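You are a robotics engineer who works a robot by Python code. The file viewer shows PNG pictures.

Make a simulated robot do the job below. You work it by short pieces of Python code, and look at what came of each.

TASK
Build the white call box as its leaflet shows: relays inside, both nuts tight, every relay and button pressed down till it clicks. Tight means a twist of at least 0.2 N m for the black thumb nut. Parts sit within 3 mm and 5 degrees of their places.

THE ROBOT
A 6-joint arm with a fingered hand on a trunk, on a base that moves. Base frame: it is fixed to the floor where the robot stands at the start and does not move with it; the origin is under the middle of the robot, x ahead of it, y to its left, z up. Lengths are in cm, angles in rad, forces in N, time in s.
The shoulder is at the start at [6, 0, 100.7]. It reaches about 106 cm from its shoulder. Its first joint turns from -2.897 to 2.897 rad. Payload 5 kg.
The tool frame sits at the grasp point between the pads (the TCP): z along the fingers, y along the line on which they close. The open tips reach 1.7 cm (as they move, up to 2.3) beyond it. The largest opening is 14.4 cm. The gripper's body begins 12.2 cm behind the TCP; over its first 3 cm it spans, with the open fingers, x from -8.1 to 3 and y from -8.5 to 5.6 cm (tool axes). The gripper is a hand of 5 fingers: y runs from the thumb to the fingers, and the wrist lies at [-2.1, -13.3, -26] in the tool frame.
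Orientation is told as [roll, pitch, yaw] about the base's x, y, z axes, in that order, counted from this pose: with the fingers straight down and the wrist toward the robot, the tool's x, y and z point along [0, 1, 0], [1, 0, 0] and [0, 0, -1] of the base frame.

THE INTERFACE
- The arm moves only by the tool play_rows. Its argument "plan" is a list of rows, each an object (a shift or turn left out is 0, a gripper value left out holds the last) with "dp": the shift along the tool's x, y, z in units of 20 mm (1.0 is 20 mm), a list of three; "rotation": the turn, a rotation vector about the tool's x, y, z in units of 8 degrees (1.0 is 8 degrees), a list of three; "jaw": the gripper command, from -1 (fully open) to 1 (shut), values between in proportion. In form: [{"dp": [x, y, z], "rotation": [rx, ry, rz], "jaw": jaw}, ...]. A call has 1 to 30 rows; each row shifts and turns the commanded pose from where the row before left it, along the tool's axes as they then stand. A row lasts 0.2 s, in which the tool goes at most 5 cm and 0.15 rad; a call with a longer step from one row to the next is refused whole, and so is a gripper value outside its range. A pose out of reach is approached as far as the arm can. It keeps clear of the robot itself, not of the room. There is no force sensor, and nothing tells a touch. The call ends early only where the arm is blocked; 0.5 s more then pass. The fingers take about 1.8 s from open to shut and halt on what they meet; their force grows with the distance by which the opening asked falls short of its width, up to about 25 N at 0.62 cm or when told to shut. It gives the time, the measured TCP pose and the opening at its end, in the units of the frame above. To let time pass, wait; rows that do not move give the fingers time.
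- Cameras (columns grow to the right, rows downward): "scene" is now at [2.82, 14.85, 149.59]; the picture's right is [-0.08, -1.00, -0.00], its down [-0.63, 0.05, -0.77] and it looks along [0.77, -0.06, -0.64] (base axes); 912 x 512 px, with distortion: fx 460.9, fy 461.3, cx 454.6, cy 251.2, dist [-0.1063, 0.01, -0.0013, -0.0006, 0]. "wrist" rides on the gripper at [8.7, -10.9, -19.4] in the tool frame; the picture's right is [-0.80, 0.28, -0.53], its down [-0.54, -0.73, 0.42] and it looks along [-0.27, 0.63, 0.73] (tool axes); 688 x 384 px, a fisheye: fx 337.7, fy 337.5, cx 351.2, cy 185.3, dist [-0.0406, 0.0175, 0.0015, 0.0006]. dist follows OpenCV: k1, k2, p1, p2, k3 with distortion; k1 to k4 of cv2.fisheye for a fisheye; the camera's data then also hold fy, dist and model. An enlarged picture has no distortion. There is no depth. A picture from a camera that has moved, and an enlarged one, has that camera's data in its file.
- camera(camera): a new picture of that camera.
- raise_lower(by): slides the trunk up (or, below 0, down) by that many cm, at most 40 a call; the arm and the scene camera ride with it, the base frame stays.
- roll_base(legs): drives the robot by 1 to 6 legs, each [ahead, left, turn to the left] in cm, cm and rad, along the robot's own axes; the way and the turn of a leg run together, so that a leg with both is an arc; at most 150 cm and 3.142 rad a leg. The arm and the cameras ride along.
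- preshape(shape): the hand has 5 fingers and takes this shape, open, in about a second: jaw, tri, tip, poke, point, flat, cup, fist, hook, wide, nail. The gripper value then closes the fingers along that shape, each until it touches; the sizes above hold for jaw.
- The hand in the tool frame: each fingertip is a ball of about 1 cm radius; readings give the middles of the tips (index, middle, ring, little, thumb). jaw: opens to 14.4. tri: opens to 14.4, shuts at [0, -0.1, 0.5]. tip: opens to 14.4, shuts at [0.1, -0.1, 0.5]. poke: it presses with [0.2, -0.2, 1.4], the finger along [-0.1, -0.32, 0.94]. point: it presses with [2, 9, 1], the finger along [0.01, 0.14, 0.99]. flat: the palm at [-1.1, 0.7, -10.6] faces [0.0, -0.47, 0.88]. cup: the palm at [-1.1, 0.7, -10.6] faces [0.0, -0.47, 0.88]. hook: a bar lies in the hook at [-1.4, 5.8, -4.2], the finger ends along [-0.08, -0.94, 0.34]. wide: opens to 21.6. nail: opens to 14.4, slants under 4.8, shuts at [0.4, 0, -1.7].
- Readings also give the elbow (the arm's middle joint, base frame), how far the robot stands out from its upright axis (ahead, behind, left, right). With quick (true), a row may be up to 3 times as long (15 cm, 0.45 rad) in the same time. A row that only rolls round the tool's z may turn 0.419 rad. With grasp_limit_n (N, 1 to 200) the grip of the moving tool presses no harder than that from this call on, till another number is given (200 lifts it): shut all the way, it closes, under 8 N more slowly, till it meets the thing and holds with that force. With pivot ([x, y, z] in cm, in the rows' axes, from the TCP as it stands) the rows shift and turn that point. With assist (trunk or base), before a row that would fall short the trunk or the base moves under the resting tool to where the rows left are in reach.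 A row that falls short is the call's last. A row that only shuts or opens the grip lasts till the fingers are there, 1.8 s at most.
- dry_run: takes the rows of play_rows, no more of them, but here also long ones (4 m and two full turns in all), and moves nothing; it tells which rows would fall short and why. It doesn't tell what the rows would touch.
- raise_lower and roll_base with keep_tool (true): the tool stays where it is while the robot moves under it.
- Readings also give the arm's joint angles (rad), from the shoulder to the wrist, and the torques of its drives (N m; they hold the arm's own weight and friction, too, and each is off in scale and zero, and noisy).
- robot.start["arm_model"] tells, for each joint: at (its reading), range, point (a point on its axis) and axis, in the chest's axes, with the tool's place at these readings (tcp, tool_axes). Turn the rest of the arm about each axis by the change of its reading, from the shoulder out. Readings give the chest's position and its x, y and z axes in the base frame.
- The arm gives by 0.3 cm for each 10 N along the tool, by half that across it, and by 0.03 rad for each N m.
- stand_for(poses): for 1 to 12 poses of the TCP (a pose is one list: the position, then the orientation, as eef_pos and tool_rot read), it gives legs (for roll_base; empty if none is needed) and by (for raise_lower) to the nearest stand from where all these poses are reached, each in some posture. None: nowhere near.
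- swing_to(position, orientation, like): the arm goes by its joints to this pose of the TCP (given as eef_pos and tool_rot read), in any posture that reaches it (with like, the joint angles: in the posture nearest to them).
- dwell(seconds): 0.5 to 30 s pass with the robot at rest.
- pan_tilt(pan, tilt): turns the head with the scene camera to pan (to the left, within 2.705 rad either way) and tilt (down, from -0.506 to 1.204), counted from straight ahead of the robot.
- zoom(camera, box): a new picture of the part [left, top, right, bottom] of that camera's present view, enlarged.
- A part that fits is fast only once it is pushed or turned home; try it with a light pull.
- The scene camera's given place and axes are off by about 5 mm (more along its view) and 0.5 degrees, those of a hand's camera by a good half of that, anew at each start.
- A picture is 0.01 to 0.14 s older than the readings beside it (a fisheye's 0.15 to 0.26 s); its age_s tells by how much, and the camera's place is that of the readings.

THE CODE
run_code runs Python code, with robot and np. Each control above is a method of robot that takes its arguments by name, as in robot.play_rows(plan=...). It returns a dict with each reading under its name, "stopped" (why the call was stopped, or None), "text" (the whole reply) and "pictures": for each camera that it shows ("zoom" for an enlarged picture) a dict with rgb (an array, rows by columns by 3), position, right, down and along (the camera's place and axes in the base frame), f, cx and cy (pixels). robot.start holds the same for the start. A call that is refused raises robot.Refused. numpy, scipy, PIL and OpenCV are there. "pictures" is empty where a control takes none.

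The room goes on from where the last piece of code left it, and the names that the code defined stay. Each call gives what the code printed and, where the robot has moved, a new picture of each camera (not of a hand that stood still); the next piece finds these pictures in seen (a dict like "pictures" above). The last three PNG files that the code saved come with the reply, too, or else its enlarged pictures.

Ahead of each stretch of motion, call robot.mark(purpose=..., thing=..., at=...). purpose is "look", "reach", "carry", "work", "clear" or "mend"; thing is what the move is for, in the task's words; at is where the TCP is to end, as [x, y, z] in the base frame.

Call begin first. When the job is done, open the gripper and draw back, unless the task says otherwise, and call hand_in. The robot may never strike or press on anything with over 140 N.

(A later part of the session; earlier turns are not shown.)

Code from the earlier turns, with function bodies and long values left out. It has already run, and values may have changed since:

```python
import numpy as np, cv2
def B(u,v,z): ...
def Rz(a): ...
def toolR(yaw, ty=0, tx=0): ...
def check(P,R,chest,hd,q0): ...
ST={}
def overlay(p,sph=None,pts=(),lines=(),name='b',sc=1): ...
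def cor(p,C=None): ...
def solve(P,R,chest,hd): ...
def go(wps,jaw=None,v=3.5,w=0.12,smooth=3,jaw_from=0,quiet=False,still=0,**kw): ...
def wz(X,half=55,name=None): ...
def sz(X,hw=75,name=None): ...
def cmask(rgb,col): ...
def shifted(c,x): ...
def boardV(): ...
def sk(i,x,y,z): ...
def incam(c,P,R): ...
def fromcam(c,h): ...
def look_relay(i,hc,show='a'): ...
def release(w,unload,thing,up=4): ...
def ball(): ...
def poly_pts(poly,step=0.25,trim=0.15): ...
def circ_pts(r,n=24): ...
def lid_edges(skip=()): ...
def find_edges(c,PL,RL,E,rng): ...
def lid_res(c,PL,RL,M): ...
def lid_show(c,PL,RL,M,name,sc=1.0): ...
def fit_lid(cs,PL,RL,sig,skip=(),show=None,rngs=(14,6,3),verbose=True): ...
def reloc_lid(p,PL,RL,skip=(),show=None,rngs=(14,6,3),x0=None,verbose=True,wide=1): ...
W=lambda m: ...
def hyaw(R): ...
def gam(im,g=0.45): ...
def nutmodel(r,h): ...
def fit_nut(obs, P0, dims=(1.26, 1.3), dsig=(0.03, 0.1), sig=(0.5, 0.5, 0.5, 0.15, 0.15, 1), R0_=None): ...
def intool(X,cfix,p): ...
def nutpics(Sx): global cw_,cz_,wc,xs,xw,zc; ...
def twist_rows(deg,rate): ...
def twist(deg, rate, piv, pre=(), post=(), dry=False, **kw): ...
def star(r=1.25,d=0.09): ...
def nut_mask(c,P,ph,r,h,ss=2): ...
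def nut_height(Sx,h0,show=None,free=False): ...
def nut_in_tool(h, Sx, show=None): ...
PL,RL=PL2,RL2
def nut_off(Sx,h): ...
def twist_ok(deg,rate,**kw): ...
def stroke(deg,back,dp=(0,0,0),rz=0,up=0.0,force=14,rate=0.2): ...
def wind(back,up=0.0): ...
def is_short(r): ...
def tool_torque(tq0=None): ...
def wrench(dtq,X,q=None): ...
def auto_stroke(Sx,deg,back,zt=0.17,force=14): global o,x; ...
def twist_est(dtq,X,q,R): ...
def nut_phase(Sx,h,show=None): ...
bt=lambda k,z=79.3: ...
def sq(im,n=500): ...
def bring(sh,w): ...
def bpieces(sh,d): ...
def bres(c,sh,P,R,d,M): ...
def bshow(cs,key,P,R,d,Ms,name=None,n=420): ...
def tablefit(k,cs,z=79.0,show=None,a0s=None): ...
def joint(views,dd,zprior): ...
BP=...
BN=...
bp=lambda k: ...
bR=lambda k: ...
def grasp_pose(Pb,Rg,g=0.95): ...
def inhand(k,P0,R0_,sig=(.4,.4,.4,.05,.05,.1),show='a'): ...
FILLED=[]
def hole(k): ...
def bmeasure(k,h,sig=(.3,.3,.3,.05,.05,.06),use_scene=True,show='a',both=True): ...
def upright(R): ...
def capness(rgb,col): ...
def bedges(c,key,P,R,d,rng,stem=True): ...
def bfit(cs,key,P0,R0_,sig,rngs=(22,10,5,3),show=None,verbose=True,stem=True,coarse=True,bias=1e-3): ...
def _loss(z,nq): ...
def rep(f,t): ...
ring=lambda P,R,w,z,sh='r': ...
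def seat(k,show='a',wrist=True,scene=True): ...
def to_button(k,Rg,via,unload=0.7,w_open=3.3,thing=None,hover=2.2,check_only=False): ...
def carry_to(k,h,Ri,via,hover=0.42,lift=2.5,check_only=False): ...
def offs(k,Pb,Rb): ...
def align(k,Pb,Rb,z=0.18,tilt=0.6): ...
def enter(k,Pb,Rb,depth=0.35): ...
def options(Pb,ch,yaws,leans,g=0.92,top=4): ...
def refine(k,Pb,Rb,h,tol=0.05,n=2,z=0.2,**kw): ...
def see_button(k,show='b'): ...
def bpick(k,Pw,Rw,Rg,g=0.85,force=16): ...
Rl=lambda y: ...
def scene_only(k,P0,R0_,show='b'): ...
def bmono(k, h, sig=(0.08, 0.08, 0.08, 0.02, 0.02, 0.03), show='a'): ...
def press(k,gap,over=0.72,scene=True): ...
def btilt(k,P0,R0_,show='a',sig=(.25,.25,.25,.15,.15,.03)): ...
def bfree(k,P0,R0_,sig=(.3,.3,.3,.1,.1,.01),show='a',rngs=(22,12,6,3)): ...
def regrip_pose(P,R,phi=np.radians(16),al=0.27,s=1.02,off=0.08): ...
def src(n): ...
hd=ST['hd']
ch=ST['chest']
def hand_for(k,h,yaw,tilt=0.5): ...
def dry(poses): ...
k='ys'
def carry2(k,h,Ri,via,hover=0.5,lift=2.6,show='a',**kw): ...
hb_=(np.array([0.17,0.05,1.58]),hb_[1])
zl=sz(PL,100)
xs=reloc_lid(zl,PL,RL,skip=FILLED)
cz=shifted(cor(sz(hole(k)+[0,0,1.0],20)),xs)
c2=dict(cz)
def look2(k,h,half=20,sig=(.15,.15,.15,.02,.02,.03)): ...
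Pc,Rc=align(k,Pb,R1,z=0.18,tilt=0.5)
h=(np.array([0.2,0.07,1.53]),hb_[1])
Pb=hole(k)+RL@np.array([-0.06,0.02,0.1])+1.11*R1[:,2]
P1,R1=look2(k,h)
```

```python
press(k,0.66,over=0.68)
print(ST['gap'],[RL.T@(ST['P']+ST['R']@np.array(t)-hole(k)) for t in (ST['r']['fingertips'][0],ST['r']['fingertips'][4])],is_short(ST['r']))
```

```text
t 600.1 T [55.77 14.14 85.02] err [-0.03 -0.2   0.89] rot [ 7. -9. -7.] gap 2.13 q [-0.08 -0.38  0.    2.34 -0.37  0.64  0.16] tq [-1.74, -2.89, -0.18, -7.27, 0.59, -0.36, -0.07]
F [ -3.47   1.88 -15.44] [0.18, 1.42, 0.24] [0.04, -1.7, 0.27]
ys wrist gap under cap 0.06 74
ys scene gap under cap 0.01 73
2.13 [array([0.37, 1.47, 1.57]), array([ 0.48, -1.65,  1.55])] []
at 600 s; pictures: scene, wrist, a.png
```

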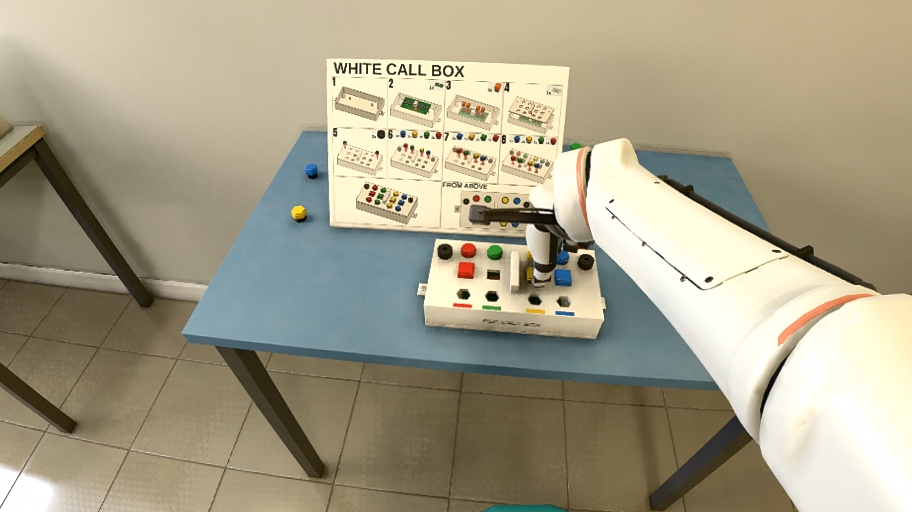

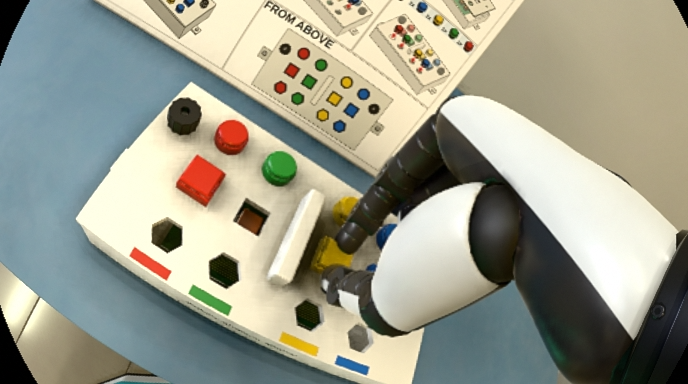

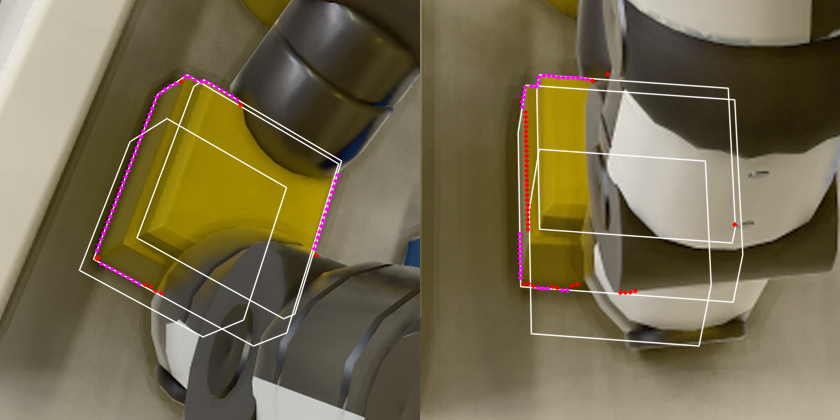

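```python
FILLED.append(('s',2))
k='gs';Rg=toolR(np.radians(44.6),-0.42)
via=[(B(59,16,89.6),toolR(np.radians(10),-0.08),3.0),(B(68,25,90),toolR(np.radians(30),-0.25),3.6),(B(72.5,37,89.5),Rg,3.8),(B(72.7,51,87),Rg,3.5)]
to_button(k,Rg,via,unload=1.1,check_only=True)
Pg=grasp_pose(bp(k),Rg,0.9);print(check(Pg,Rg,ch,hd,solve(Pg,Rg,ch,hd)))
Ri=toolR(0,-0.42)
dry([(ST['cP']+[0,0,4],ST['cR'])]+[(p,r_) for p,r_,_ in via]+[(Pg+[0,0,4],Rg),(Pg,Rg),(Pg+[0,0,4],Rg)]+[(p,r_) for p,r_,_ in via[::-1][:3]]+[(hole('gs')+[0,0,5.5],Ri),(hole('gs')+[0,0,0.7],Ri)])
z=sz(B(68,57,80),60,'a')
```

```text
{'e': np.float64(0.0), 'm': np.float64(0.23), 'q5': np.float64(0.63), 'dq': np.float64(0.26), 'leaf': (np.float64(4.3), 'hand6'), 'wall': (np.float64(1.1), 'hand18'), 'q': array([ 0.27,  0.87,  0.  ,  0.84,  0.2 ,  0.92, -1.55]), 'n': 21}
{'q': array([ 0.28,  0.87,  0.  ,  0.88,  0.24,  0.87, -1.57]), 'e': np.float64(0.0), 'm': np.float64(0.85), 'leaf': (np.float64(7.4), 'cam'), 'wall': (np.float64(1.1), 'hand18')}
every row is in reach
fingertips at the last pose, as now bent (base frame): [[68.0, -38.0, 83.5], [65.6, -36.5, 91.9], [66.0, -38.3, 93.8], [66.2, -39.5, 95.2], [65.2, -39.2, 83.6]]
at 600 s; pictures: scene, wrist, a.png
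```

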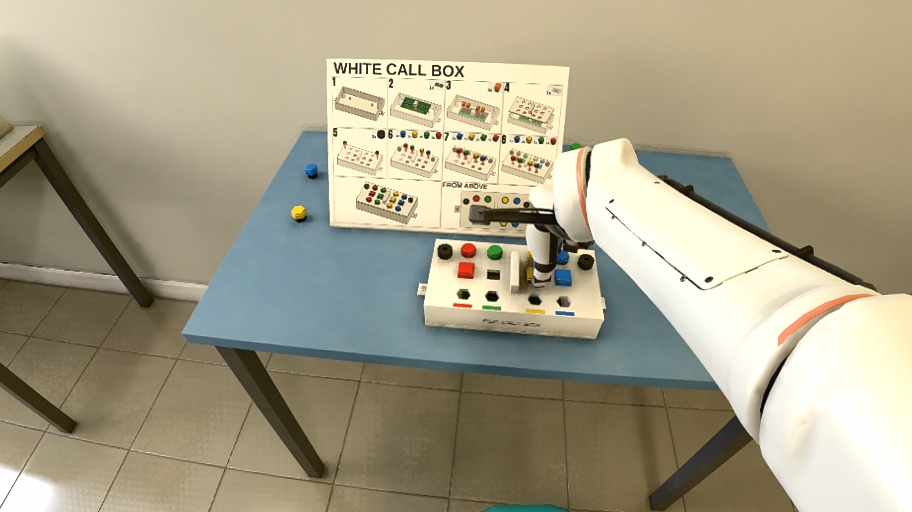

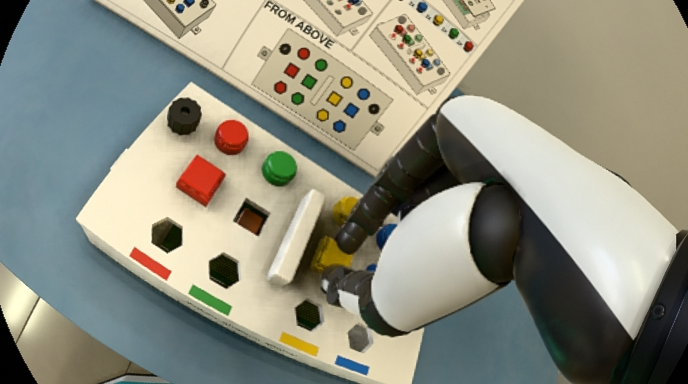

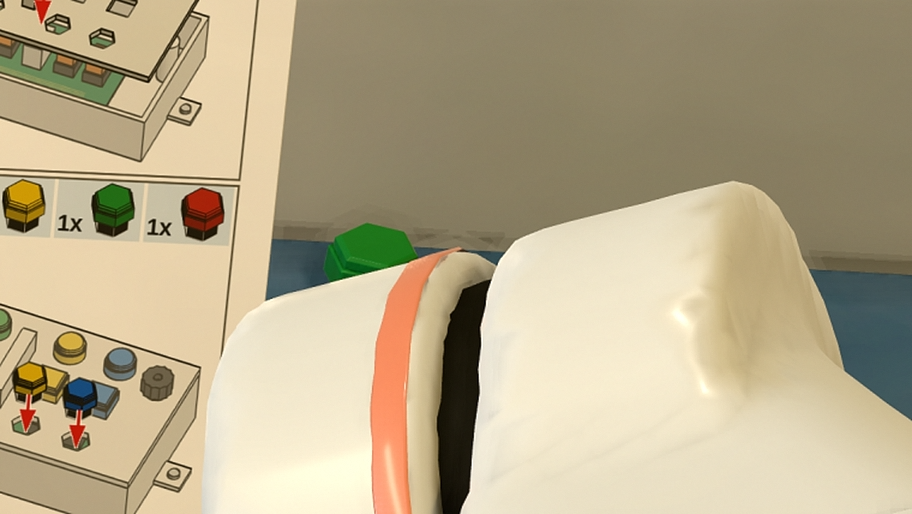

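```python
to_button(k,Rg,via,unload=1.4,w_open=2.3,thing=BN['ys'])
Pw,Rw=see_button(k)
kk='gh';c=cor(wz(bp(kk)+[0,0,.4],30));f=bfit([c],kk,bp(kk),bR(kk),[.5,.5,.02,1e-4,1e-4,.1],show='a')
```

```text
{'e': np.float64(0.0), 'm': np.float64(0.25), 'q5': np.float64(0.68), 'leaf': (np.float64(4.3), 'hand6'), 'wall': (np.float64(1.1), 'hand18'), 'n': 20}
t 606.8 T [72.8  55.92 83.01] err [-0.29 -0.37  0.18] rot [ 2. -1. -8.] gap 3.84 q [ 0.28  0.83  0.    0.89  0.22  0.9  -1.55] tq [-0.05, -34.4, -0.33, -15.67, 1.17, -1.1, 0.05]
[]
gs at [72.64 56.19 79.26] ang [ 0.   -0.   44.27] [(114, 147, 0.22)] sd [0.02 0.   0.02] [0.  0.  0.2] bias [0.]
   yaw 44.26669380742623 vs 44.61836917172898
gh at [65.72 57.04 79.12] ang [  0.     0.   -18.83] [(93, 149, 0.49)] sd [0.02 0.01 0.02] [0.  0.  0.3] bias [-0.]
at 607 s; pictures: scene, wrist, b.png, a.png
```

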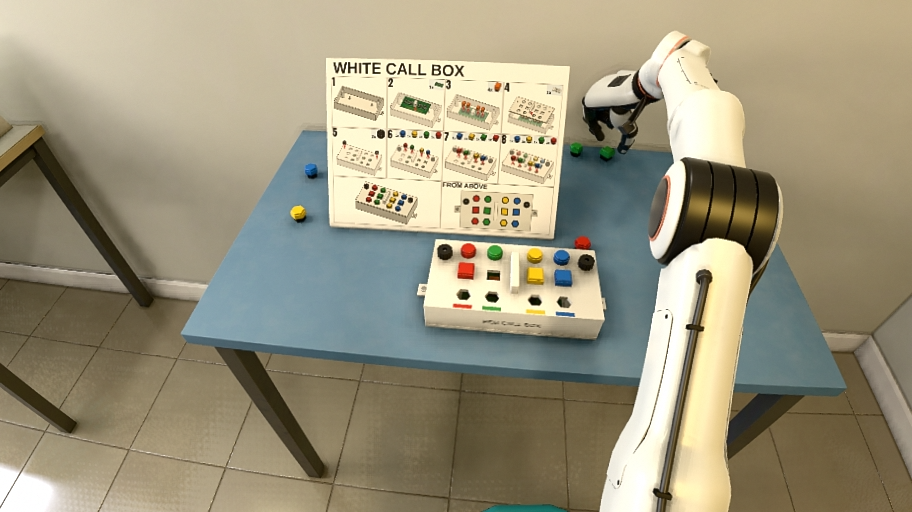

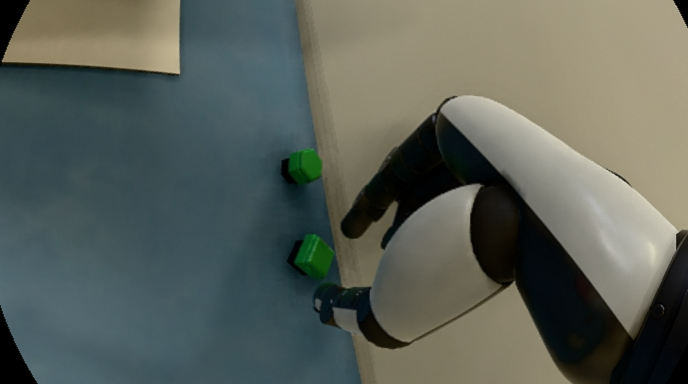

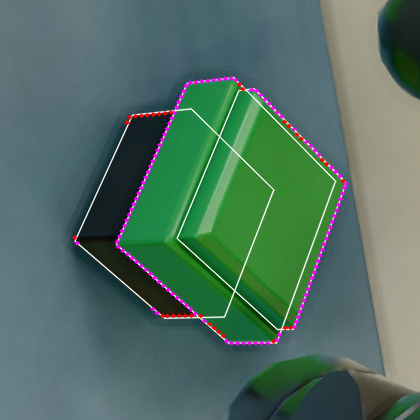

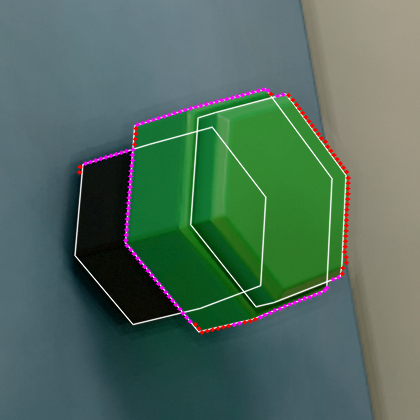

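```python
BP['gh']=(65.75,57.1,-19.1)
bpick(k,Pw,Rw,Rg,g=0.93,force=16)
hb_=inhand(k,Pw,Rw)
print(ST['r']['fingertips'][0],ST['r']['fingertips'][4])
def tipsb(h): return [np.round(h[1].T@(np.array(t)-h[0]),2) for t in (ST['r']['fingertips'][0],ST['r']['fingertips'][4])]
print('tips in button frame',tipsb(hb_))
```

```text
before closing, off by [-0.11 -0.12  0.08] z -0.03
grip gap 1.79 tips [0.13, 1.91, 0.57] [-0.02, -2.05, 0.36] None
t 609.7 T [72.42 56.11 80.78] err [ 0.06  0.1  -0.  ] rot [ 2. -1.  1.] gap 1.79 q [ 0.28  0.84  0.    0.92  0.25  0.85 -1.58] tq [0.37, -34.28, -0.24, -15.39, 1.15, -1.01, 0.04]
gs at [72.62 56.39 79.28] ang [ 0.34 -0.12 43.36] [(88, 117, 0.31)] sd [0.06 0.01 0.04] [0.4 0.4 0.4] bias [-0.]
in tool [0.3  0.06 1.51]
[0.13, 1.91, 0.57] [-0.02, -2.05, 0.36]
tips in button frame [array([-0.26,  1.84,  0.92]), array([-0.12, -2.11,  1.19])]
at 610 s; pictures: scene, wrist, a.png
```

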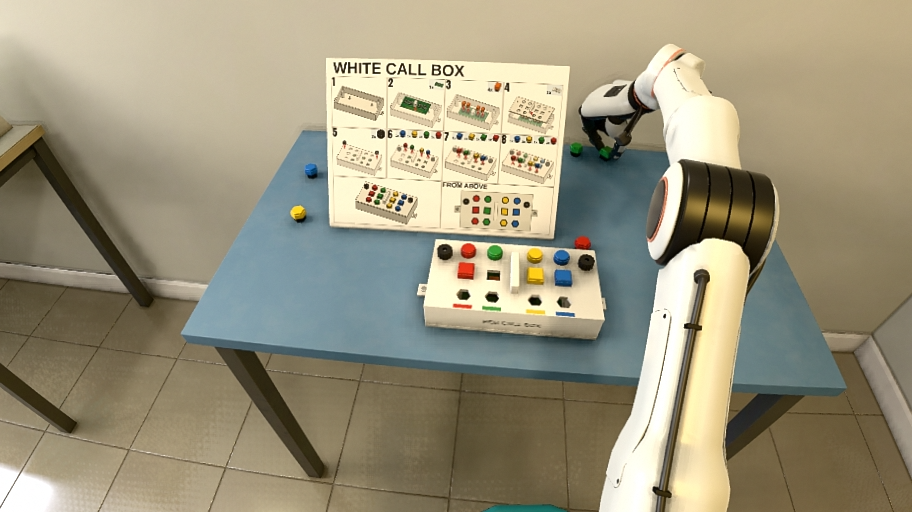

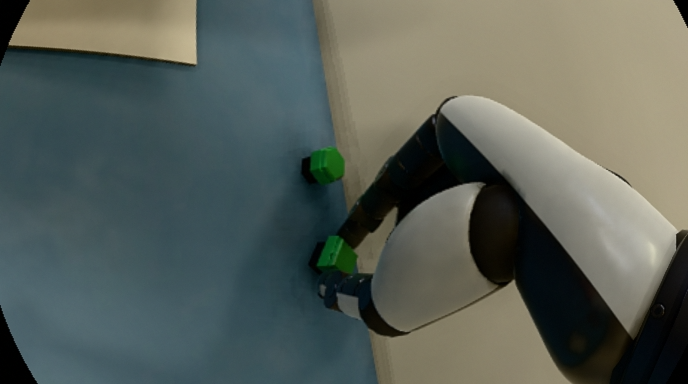

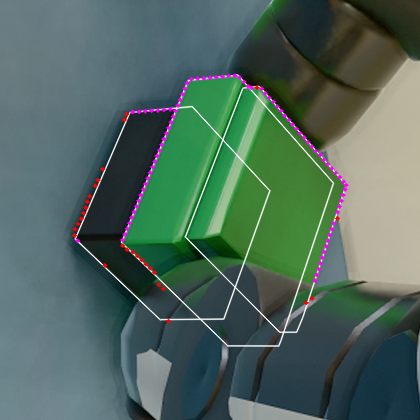

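```python
hb_=(hb_[0]*[1,0,1]+[0,0.03,0],hb_[1])
Ri=hand_for(k,hb_,0,tilt=0.8)
Rm=lambda y:Rz(np.radians(y-hyaw(Ri)))@Ri
Pb,Rb,h=carry2(k,hb_,Ri,[(B(72.5,50,86.5),Rm(44),2.5),(B(72,36,88.8),Rm(40),3.8),(B(66.5,22.5,89.2),Rm(22),3.6),(B(53,14.3,89.0),Ri,3.4)])
```

```text
hand yaw 1.6 corr 1.6
{'e': np.float64(0.0), 'm': np.float64(0.36), 'q5': np.float64(0.54), 'leaf': (np.float64(3.8), 'hand6'), 'wall': (np.float64(1.5), 'hand18'), 'n': 24}
t 615.9 T [48.71 13.92 86.09] err [-0.01 -0.24 -0.24] rot [-2.  0. 10.] gap 1.93 q [-0.56 -0.17  0.    2.17 -1.15  1.12  0.62] tq [0.59, -13.82, -0.3, -13.81, -2.05, -0.75, 0.0]
[]
reloc_lid wrist [-0.08 -0.23 -0.32] [ 2.1 -1.4  3.2] inl 156 / 185 med 0.19
gs at [48.64 13.96 84.63] ang [3.01 0.5  1.72] [(100, 122, 0.52)] sd [0.03 0.02 0.03] [0.5 0.3 0.3] bias [-0.]
   wrist stem end vs hole [-0.2  -0.04  0.3 ] tilt/yaw [3.  0.4 1.4]
reloc_lid scene [-0.02  0.02 -0.02] [ 0.5 -0.2  0.9] inl 132 / 173 med 0.22
gs at [48.63 13.96 84.64] ang [3.08 0.59 1.78] [(97, 121, 0.51), (1, 4, 2.59)] sd [0.03 0.02 0.03] [0.4 0.3 0.3] bias [-0.  0.]
   both  stem end vs hole [-0.21 -0.04  0.31] tilt/yaw [3.1 0.5 1.5]
[0.32 0.07 1.57] [0.3  0.03 1.51] 1.93 [0.11, 1.93, 0.52] [-0.02, -2.05, 0.36]
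at 616 s; pictures: scene, wrist, a.png
```

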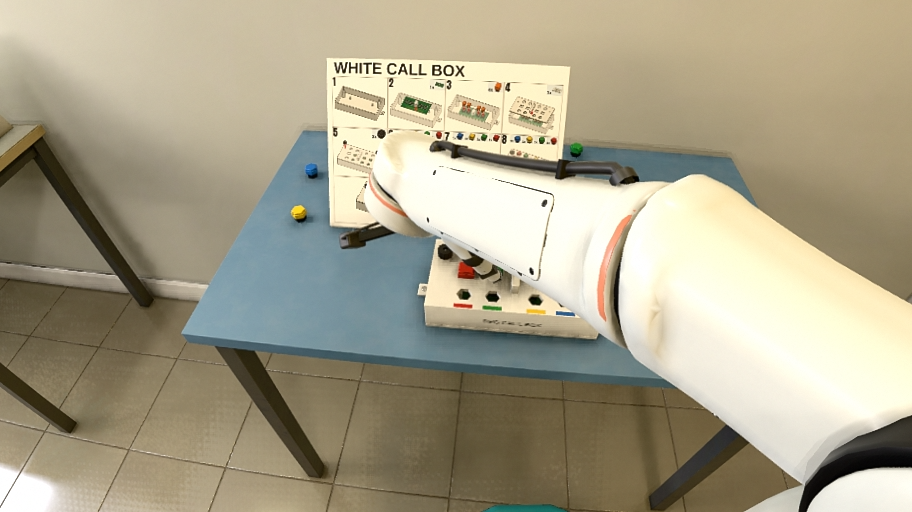

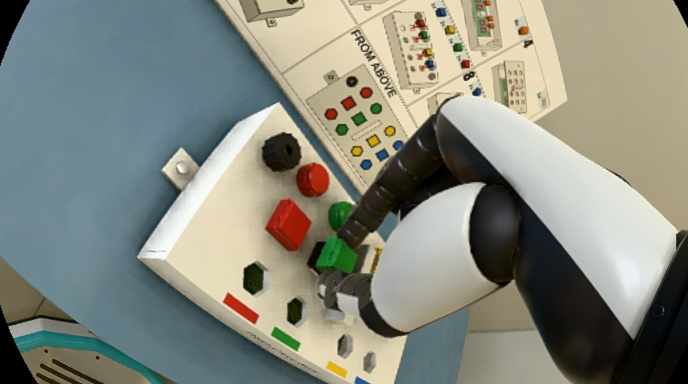

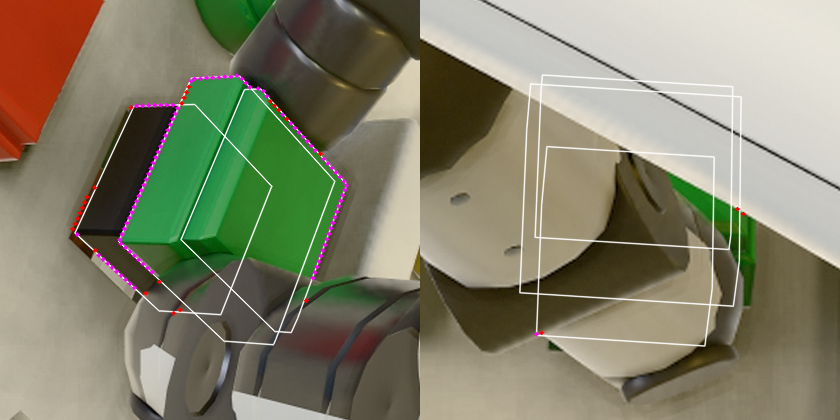

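```python
P1,R1=look2(k,h,half=16)
```

```text
reloc_lid wrist [-0.09 -0.23 -0.32] [ 2.  -1.4  3. ] inl 155 / 184 med 0.2
gs at [48.64 13.96 84.63] ang [3.06 0.49 1.79] [(98, 118, 0.5)] sd [0.03 0.02 0.03] [0.4 0.3 0.3] bias [-0.]
   size depth [-0.2  -0.04  0.3 ]
   grip depth [-0.21 -0.04  0.31]
   tilt/yaw [3.1 0.4 1.5] depth diff 0.01 ray [ 1.    0.71 -1.  ]
reloc_lid scene [-0.02  0.02 -0.02] [ 0.5 -0.2  0.9] inl 133 / 173 med 0.23
at 616 s; pictures: a.png, b.png
```

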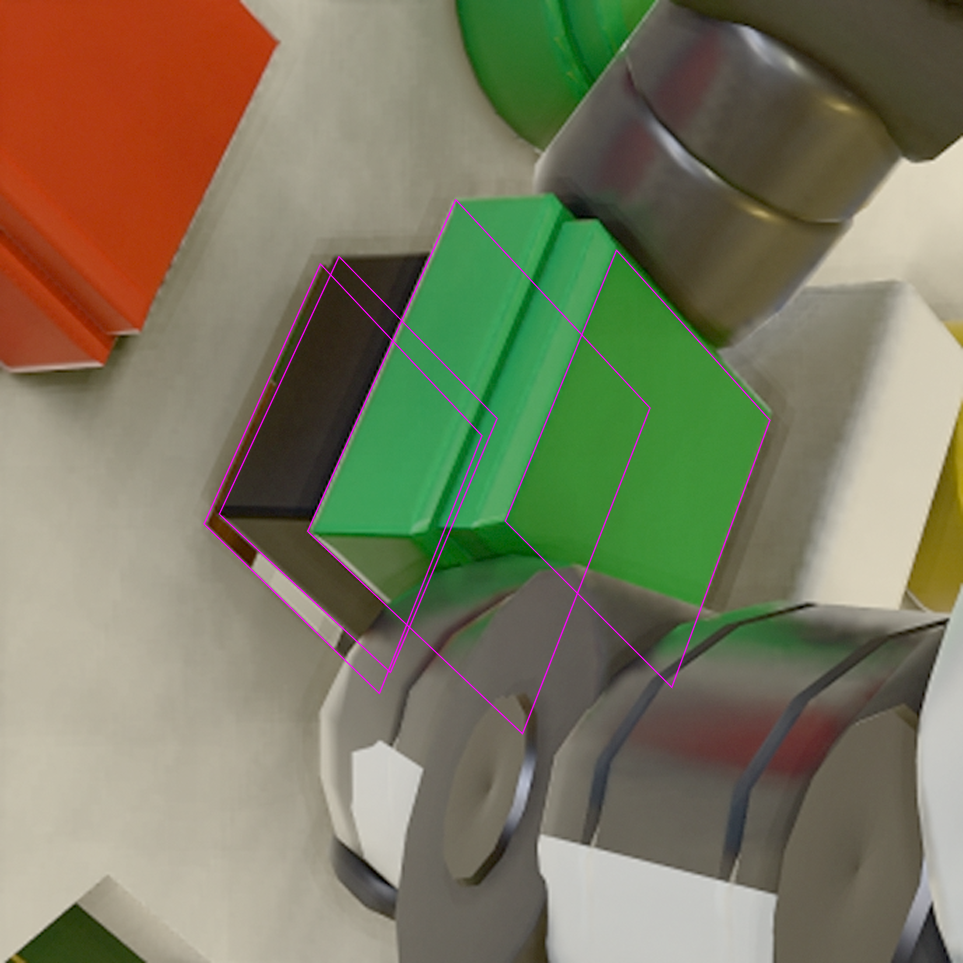

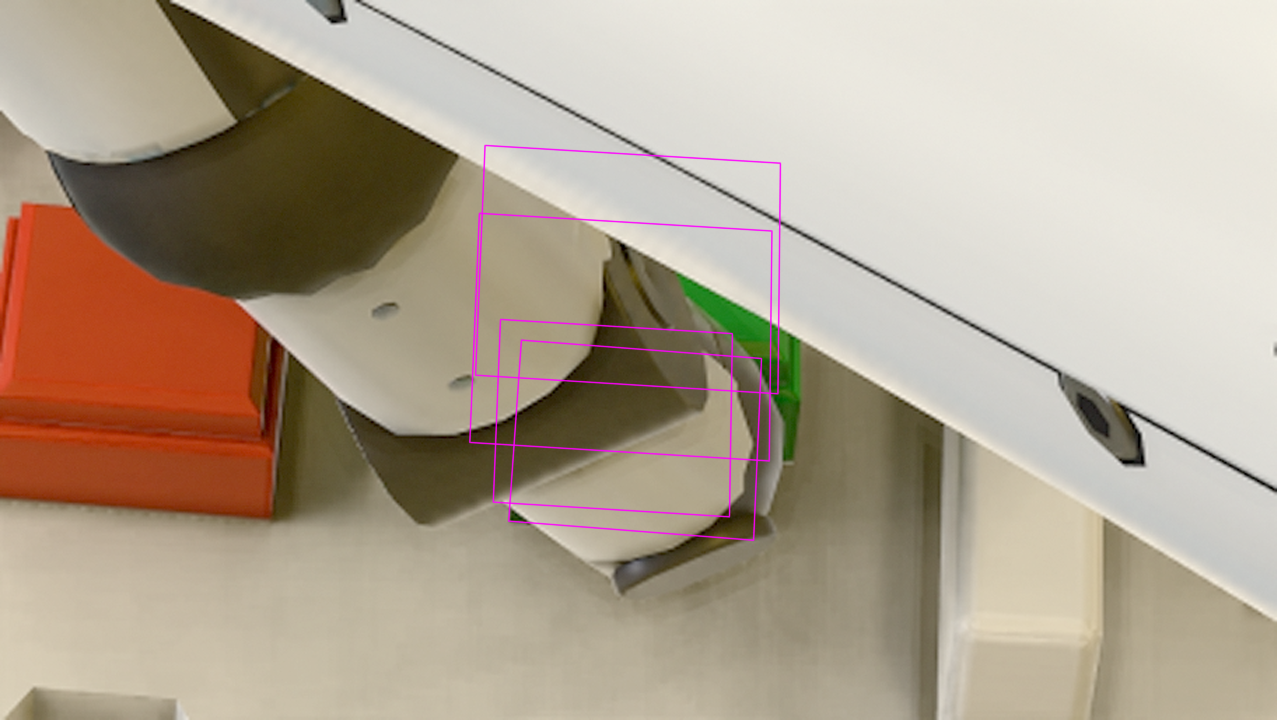

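```python
Pb=P1+RL@np.array([0.205,0.145,-0.205]);print(offs(k,Pb,R1))
Pc,Rc=align(k,Pb,R1,z=0.14,tilt=0.7)
go([(Pc,Rc,0.2)],still=3,smooth=1)
hcor=(h[0]+0.33*(h[0]-np.array([8.7,-10.9,-19.4]))/np.linalg.norm(h[0]-np.array([8.7,-10.9,-19.4])),h[1]);print(hcor[0])
P1,R1=look2(k,hcor,half=16)
```

```text
[-0.   0.1  0.1]
t 616.8 T [48.67 14.12 86.13] err [ 0.14 -0.15 -0.24] rot [ 1. -3.  3.] gap 1.93 q [-0.56 -0.14  0.    2.13 -1.13  1.17  0.59] tq [-0.05, -14.37, -0.31, -13.78, -2.19, -0.72, 0.06]
[0.21 0.21 1.85]
reloc_lid wrist [-0.09 -0.01 -0.25] [ 3.2 -1.3  3.3] inl 154 / 184 med 0.22
gs at [48.75 14.02 84.63] ang [ 1.14  0.14 -0.21] [(101, 120, 0.51)] sd [0.03 0.02 0.03] [0.5 0.3 0.3] bias [-0.]
   size depth [-0.08 -0.02  0.3 ]
   grip depth [0.15 0.12 0.08]
   tilt/yaw [ 1.1  0.1 -0.5] depth diff -0.35 ray [ 1.01  0.64 -1.  ]
reloc_lid scene [-0.01  0.03 -0.  ] [ 0.6 -0.2  0.8] inl 151 / 187 med 0.2
at 617 s; pictures: scene, wrist, a.png, b.png
```

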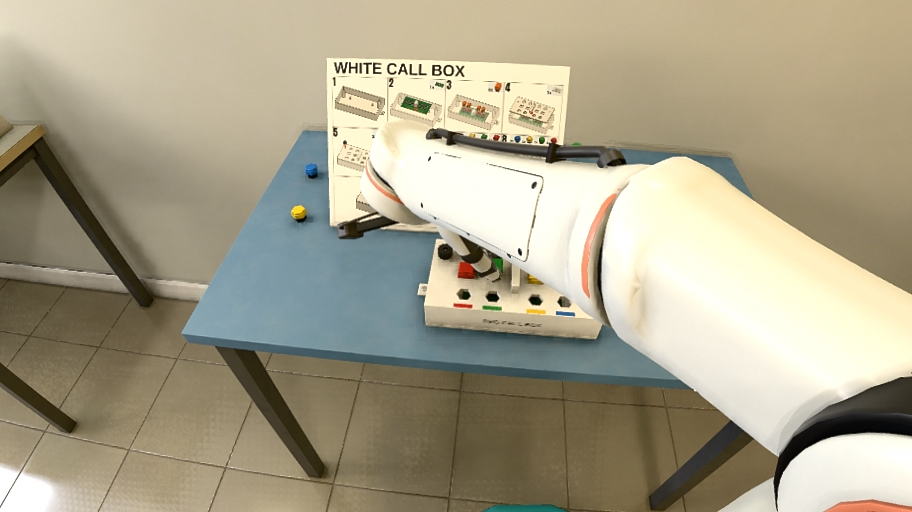

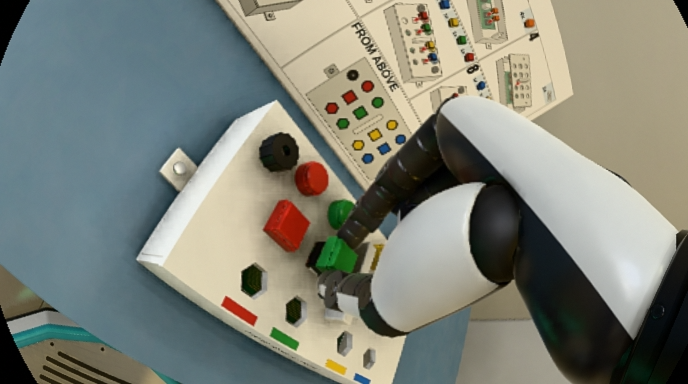

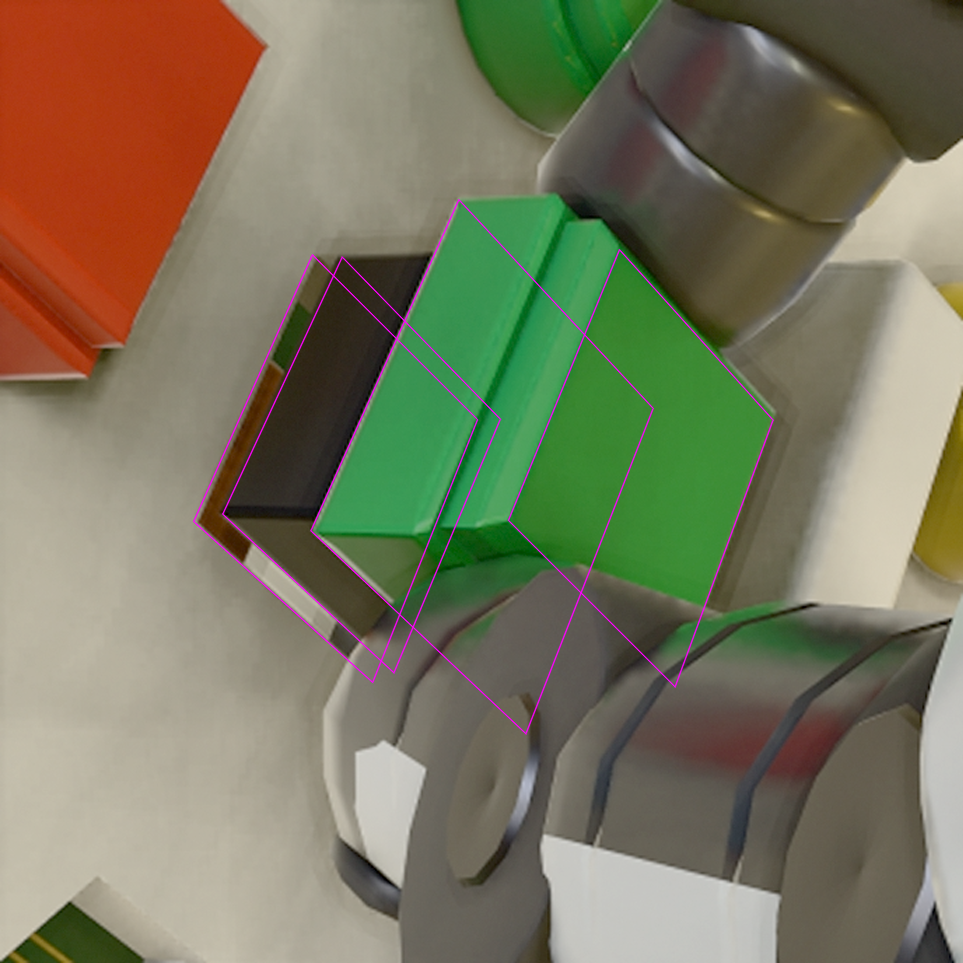

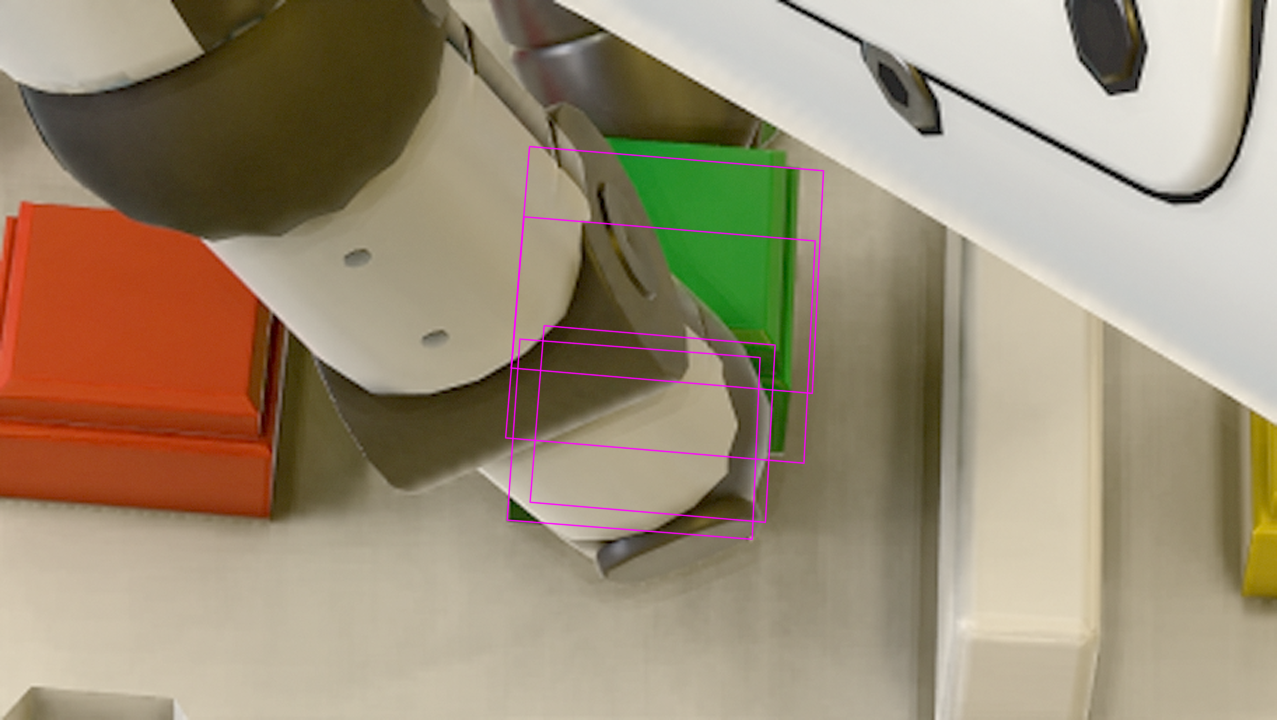

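```python
tq0=np.array(ST['r']['joint torques'])
Pb=hole(k)+RL@np.array([-0.02,0.03,0.25])+1.11*R1[:,2]
enter(k,Pb,R1,depth=0.45)
print(ST['r']['fingertips'][0],ST['r']['fingertips'][4])
hcor=(0.7*h[0]+0.3*hcor[0],h[1])
P1,R1=look2(k,hcor,half=16)
```

```text
t 618.4 T [48.71 14.08 85.38] err [ 0.14 -0.17 -0.29] rot [-1. -4.  3.] gap 1.93 q [-0.56 -0.13  0.    2.14 -1.13  1.15  0.61] tq [-0.09, -13.95, -0.17, -13.76, -2.13, -0.75, 0.08]
dtq [-0.04  0.42  0.14  0.02  0.06 -0.03  0.02] F [-0.71  0.89 -0.55]
[0.11, 1.93, 0.52] [0.04, -1.95, 0.49]
reloc_lid wrist [-0.14 -0.03 -0.25] [ 5.5 -0.5  5.7] inl 152 / 181 med 0.23
gs at [48.9  14.11 83.83] ang [ 1.08 -1.67  0.  ] [(68, 100, 0.3)] sd [0.04 0.03 0.03] [0.5 0.4 0.3] bias [-0.]
   size depth [ 0.11  0.07 -0.49]
   grip depth [ 0.09  0.05 -0.47]
   tilt/yaw [ 1.1 -1.8 -0.3] depth diff 0.04 ray [ 1.01  0.65 -1.  ]
reloc_lid scene [-0.01  0.02 -0.  ] [ 0.4 -0.2  1. ] inl 144 / 176 med 0.21
at 618 s; pictures: scene, wrist, a.png, b.png
```

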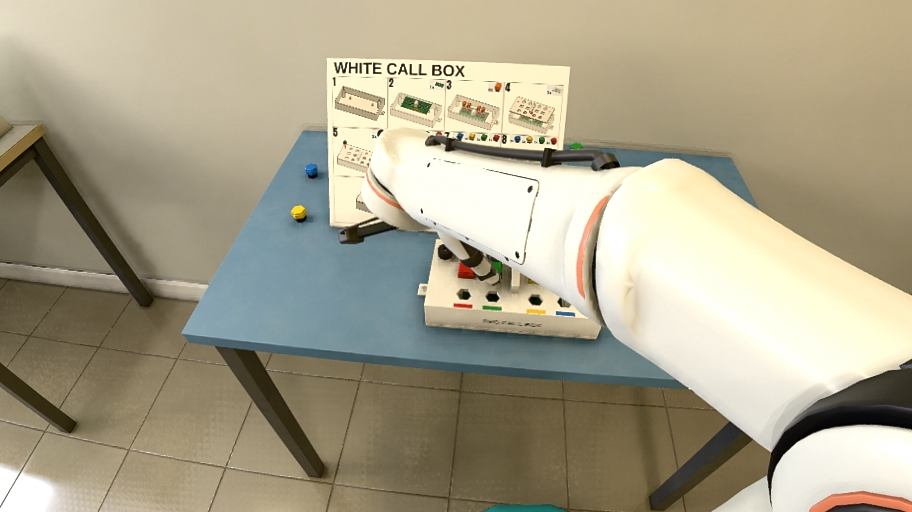

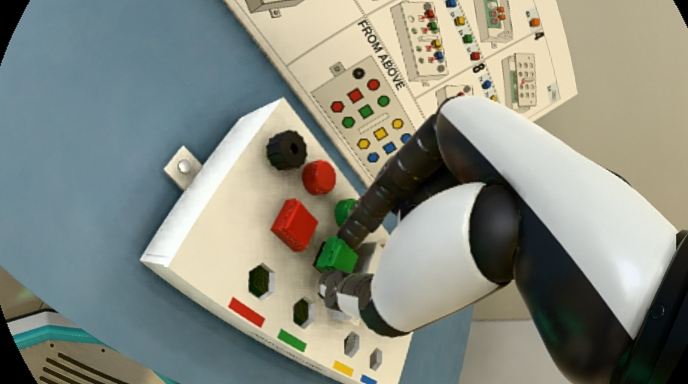

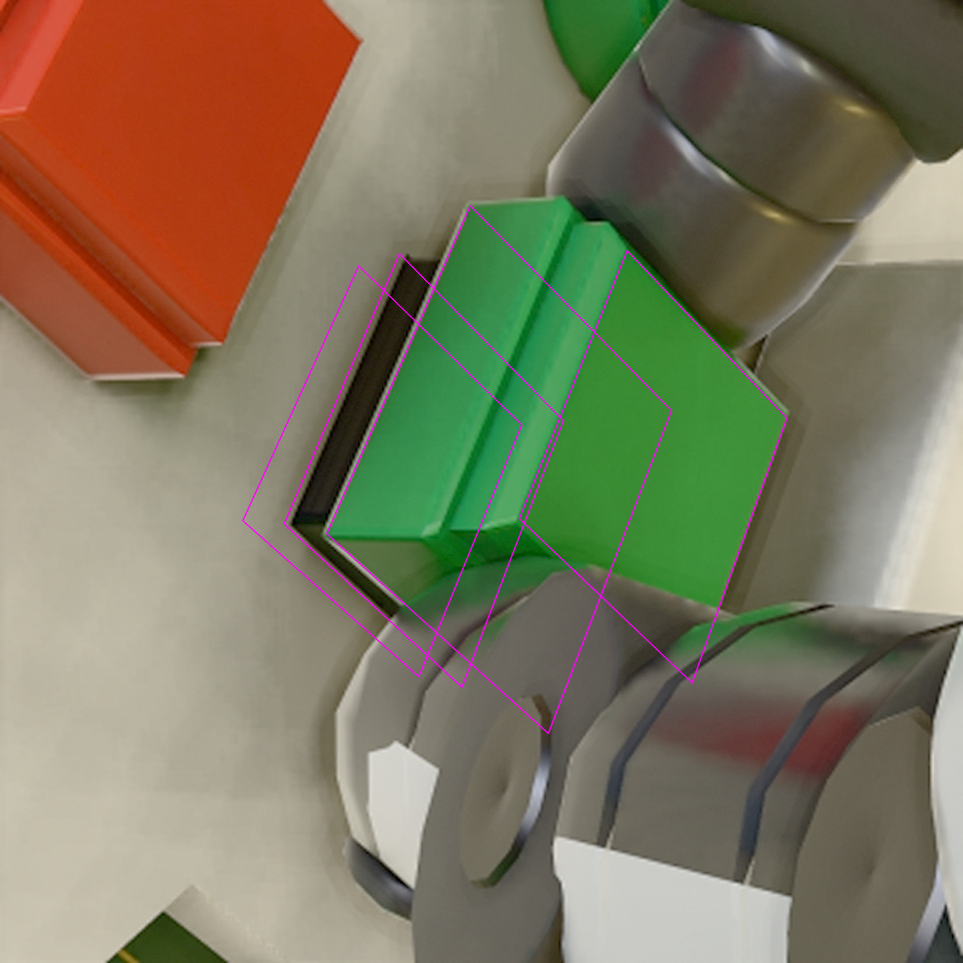

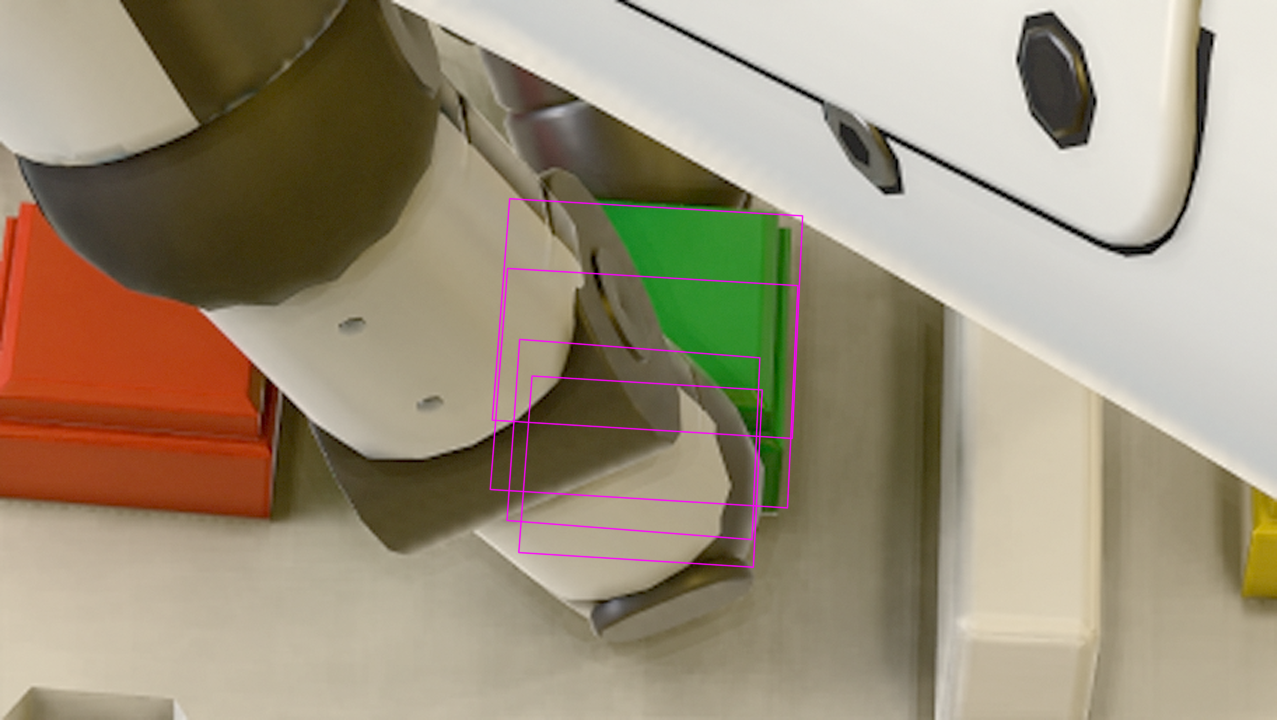

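```python
press(k,0.7,over=0.62)
print(ST['gap'],[RL.T@(ST['P']+ST['R']@np.array(t)-hole(k)) for t in (ST['r']['fingertips'][0],ST['r']['fingertips'][4])],is_short(ST['r']))
```

```text
t 620.5 T [48.58 14.31 85.17] err [0.3  0.04 0.82] rot [ 0. -9.  1.] gap 1.37 q [-0.56 -0.12  0.    2.14 -1.14  1.14  0.63] tq [-1.14, -4.21, -0.15, -3.58, 2.07, 0.04, 0.3]
F [ -1.79  -1.17 -22.93] [0.32, 1.2, 0.35] [-0.46, -0.87, 0.15]
gs wrist gap under cap 0.09 70
gs scene gap under cap 0.00 82
1.37 [array([-0.4 ,  1.44,  1.46]), array([ 0.23, -0.62,  2.03])] []
at 620 s; pictures: scene, wrist, a.png
```

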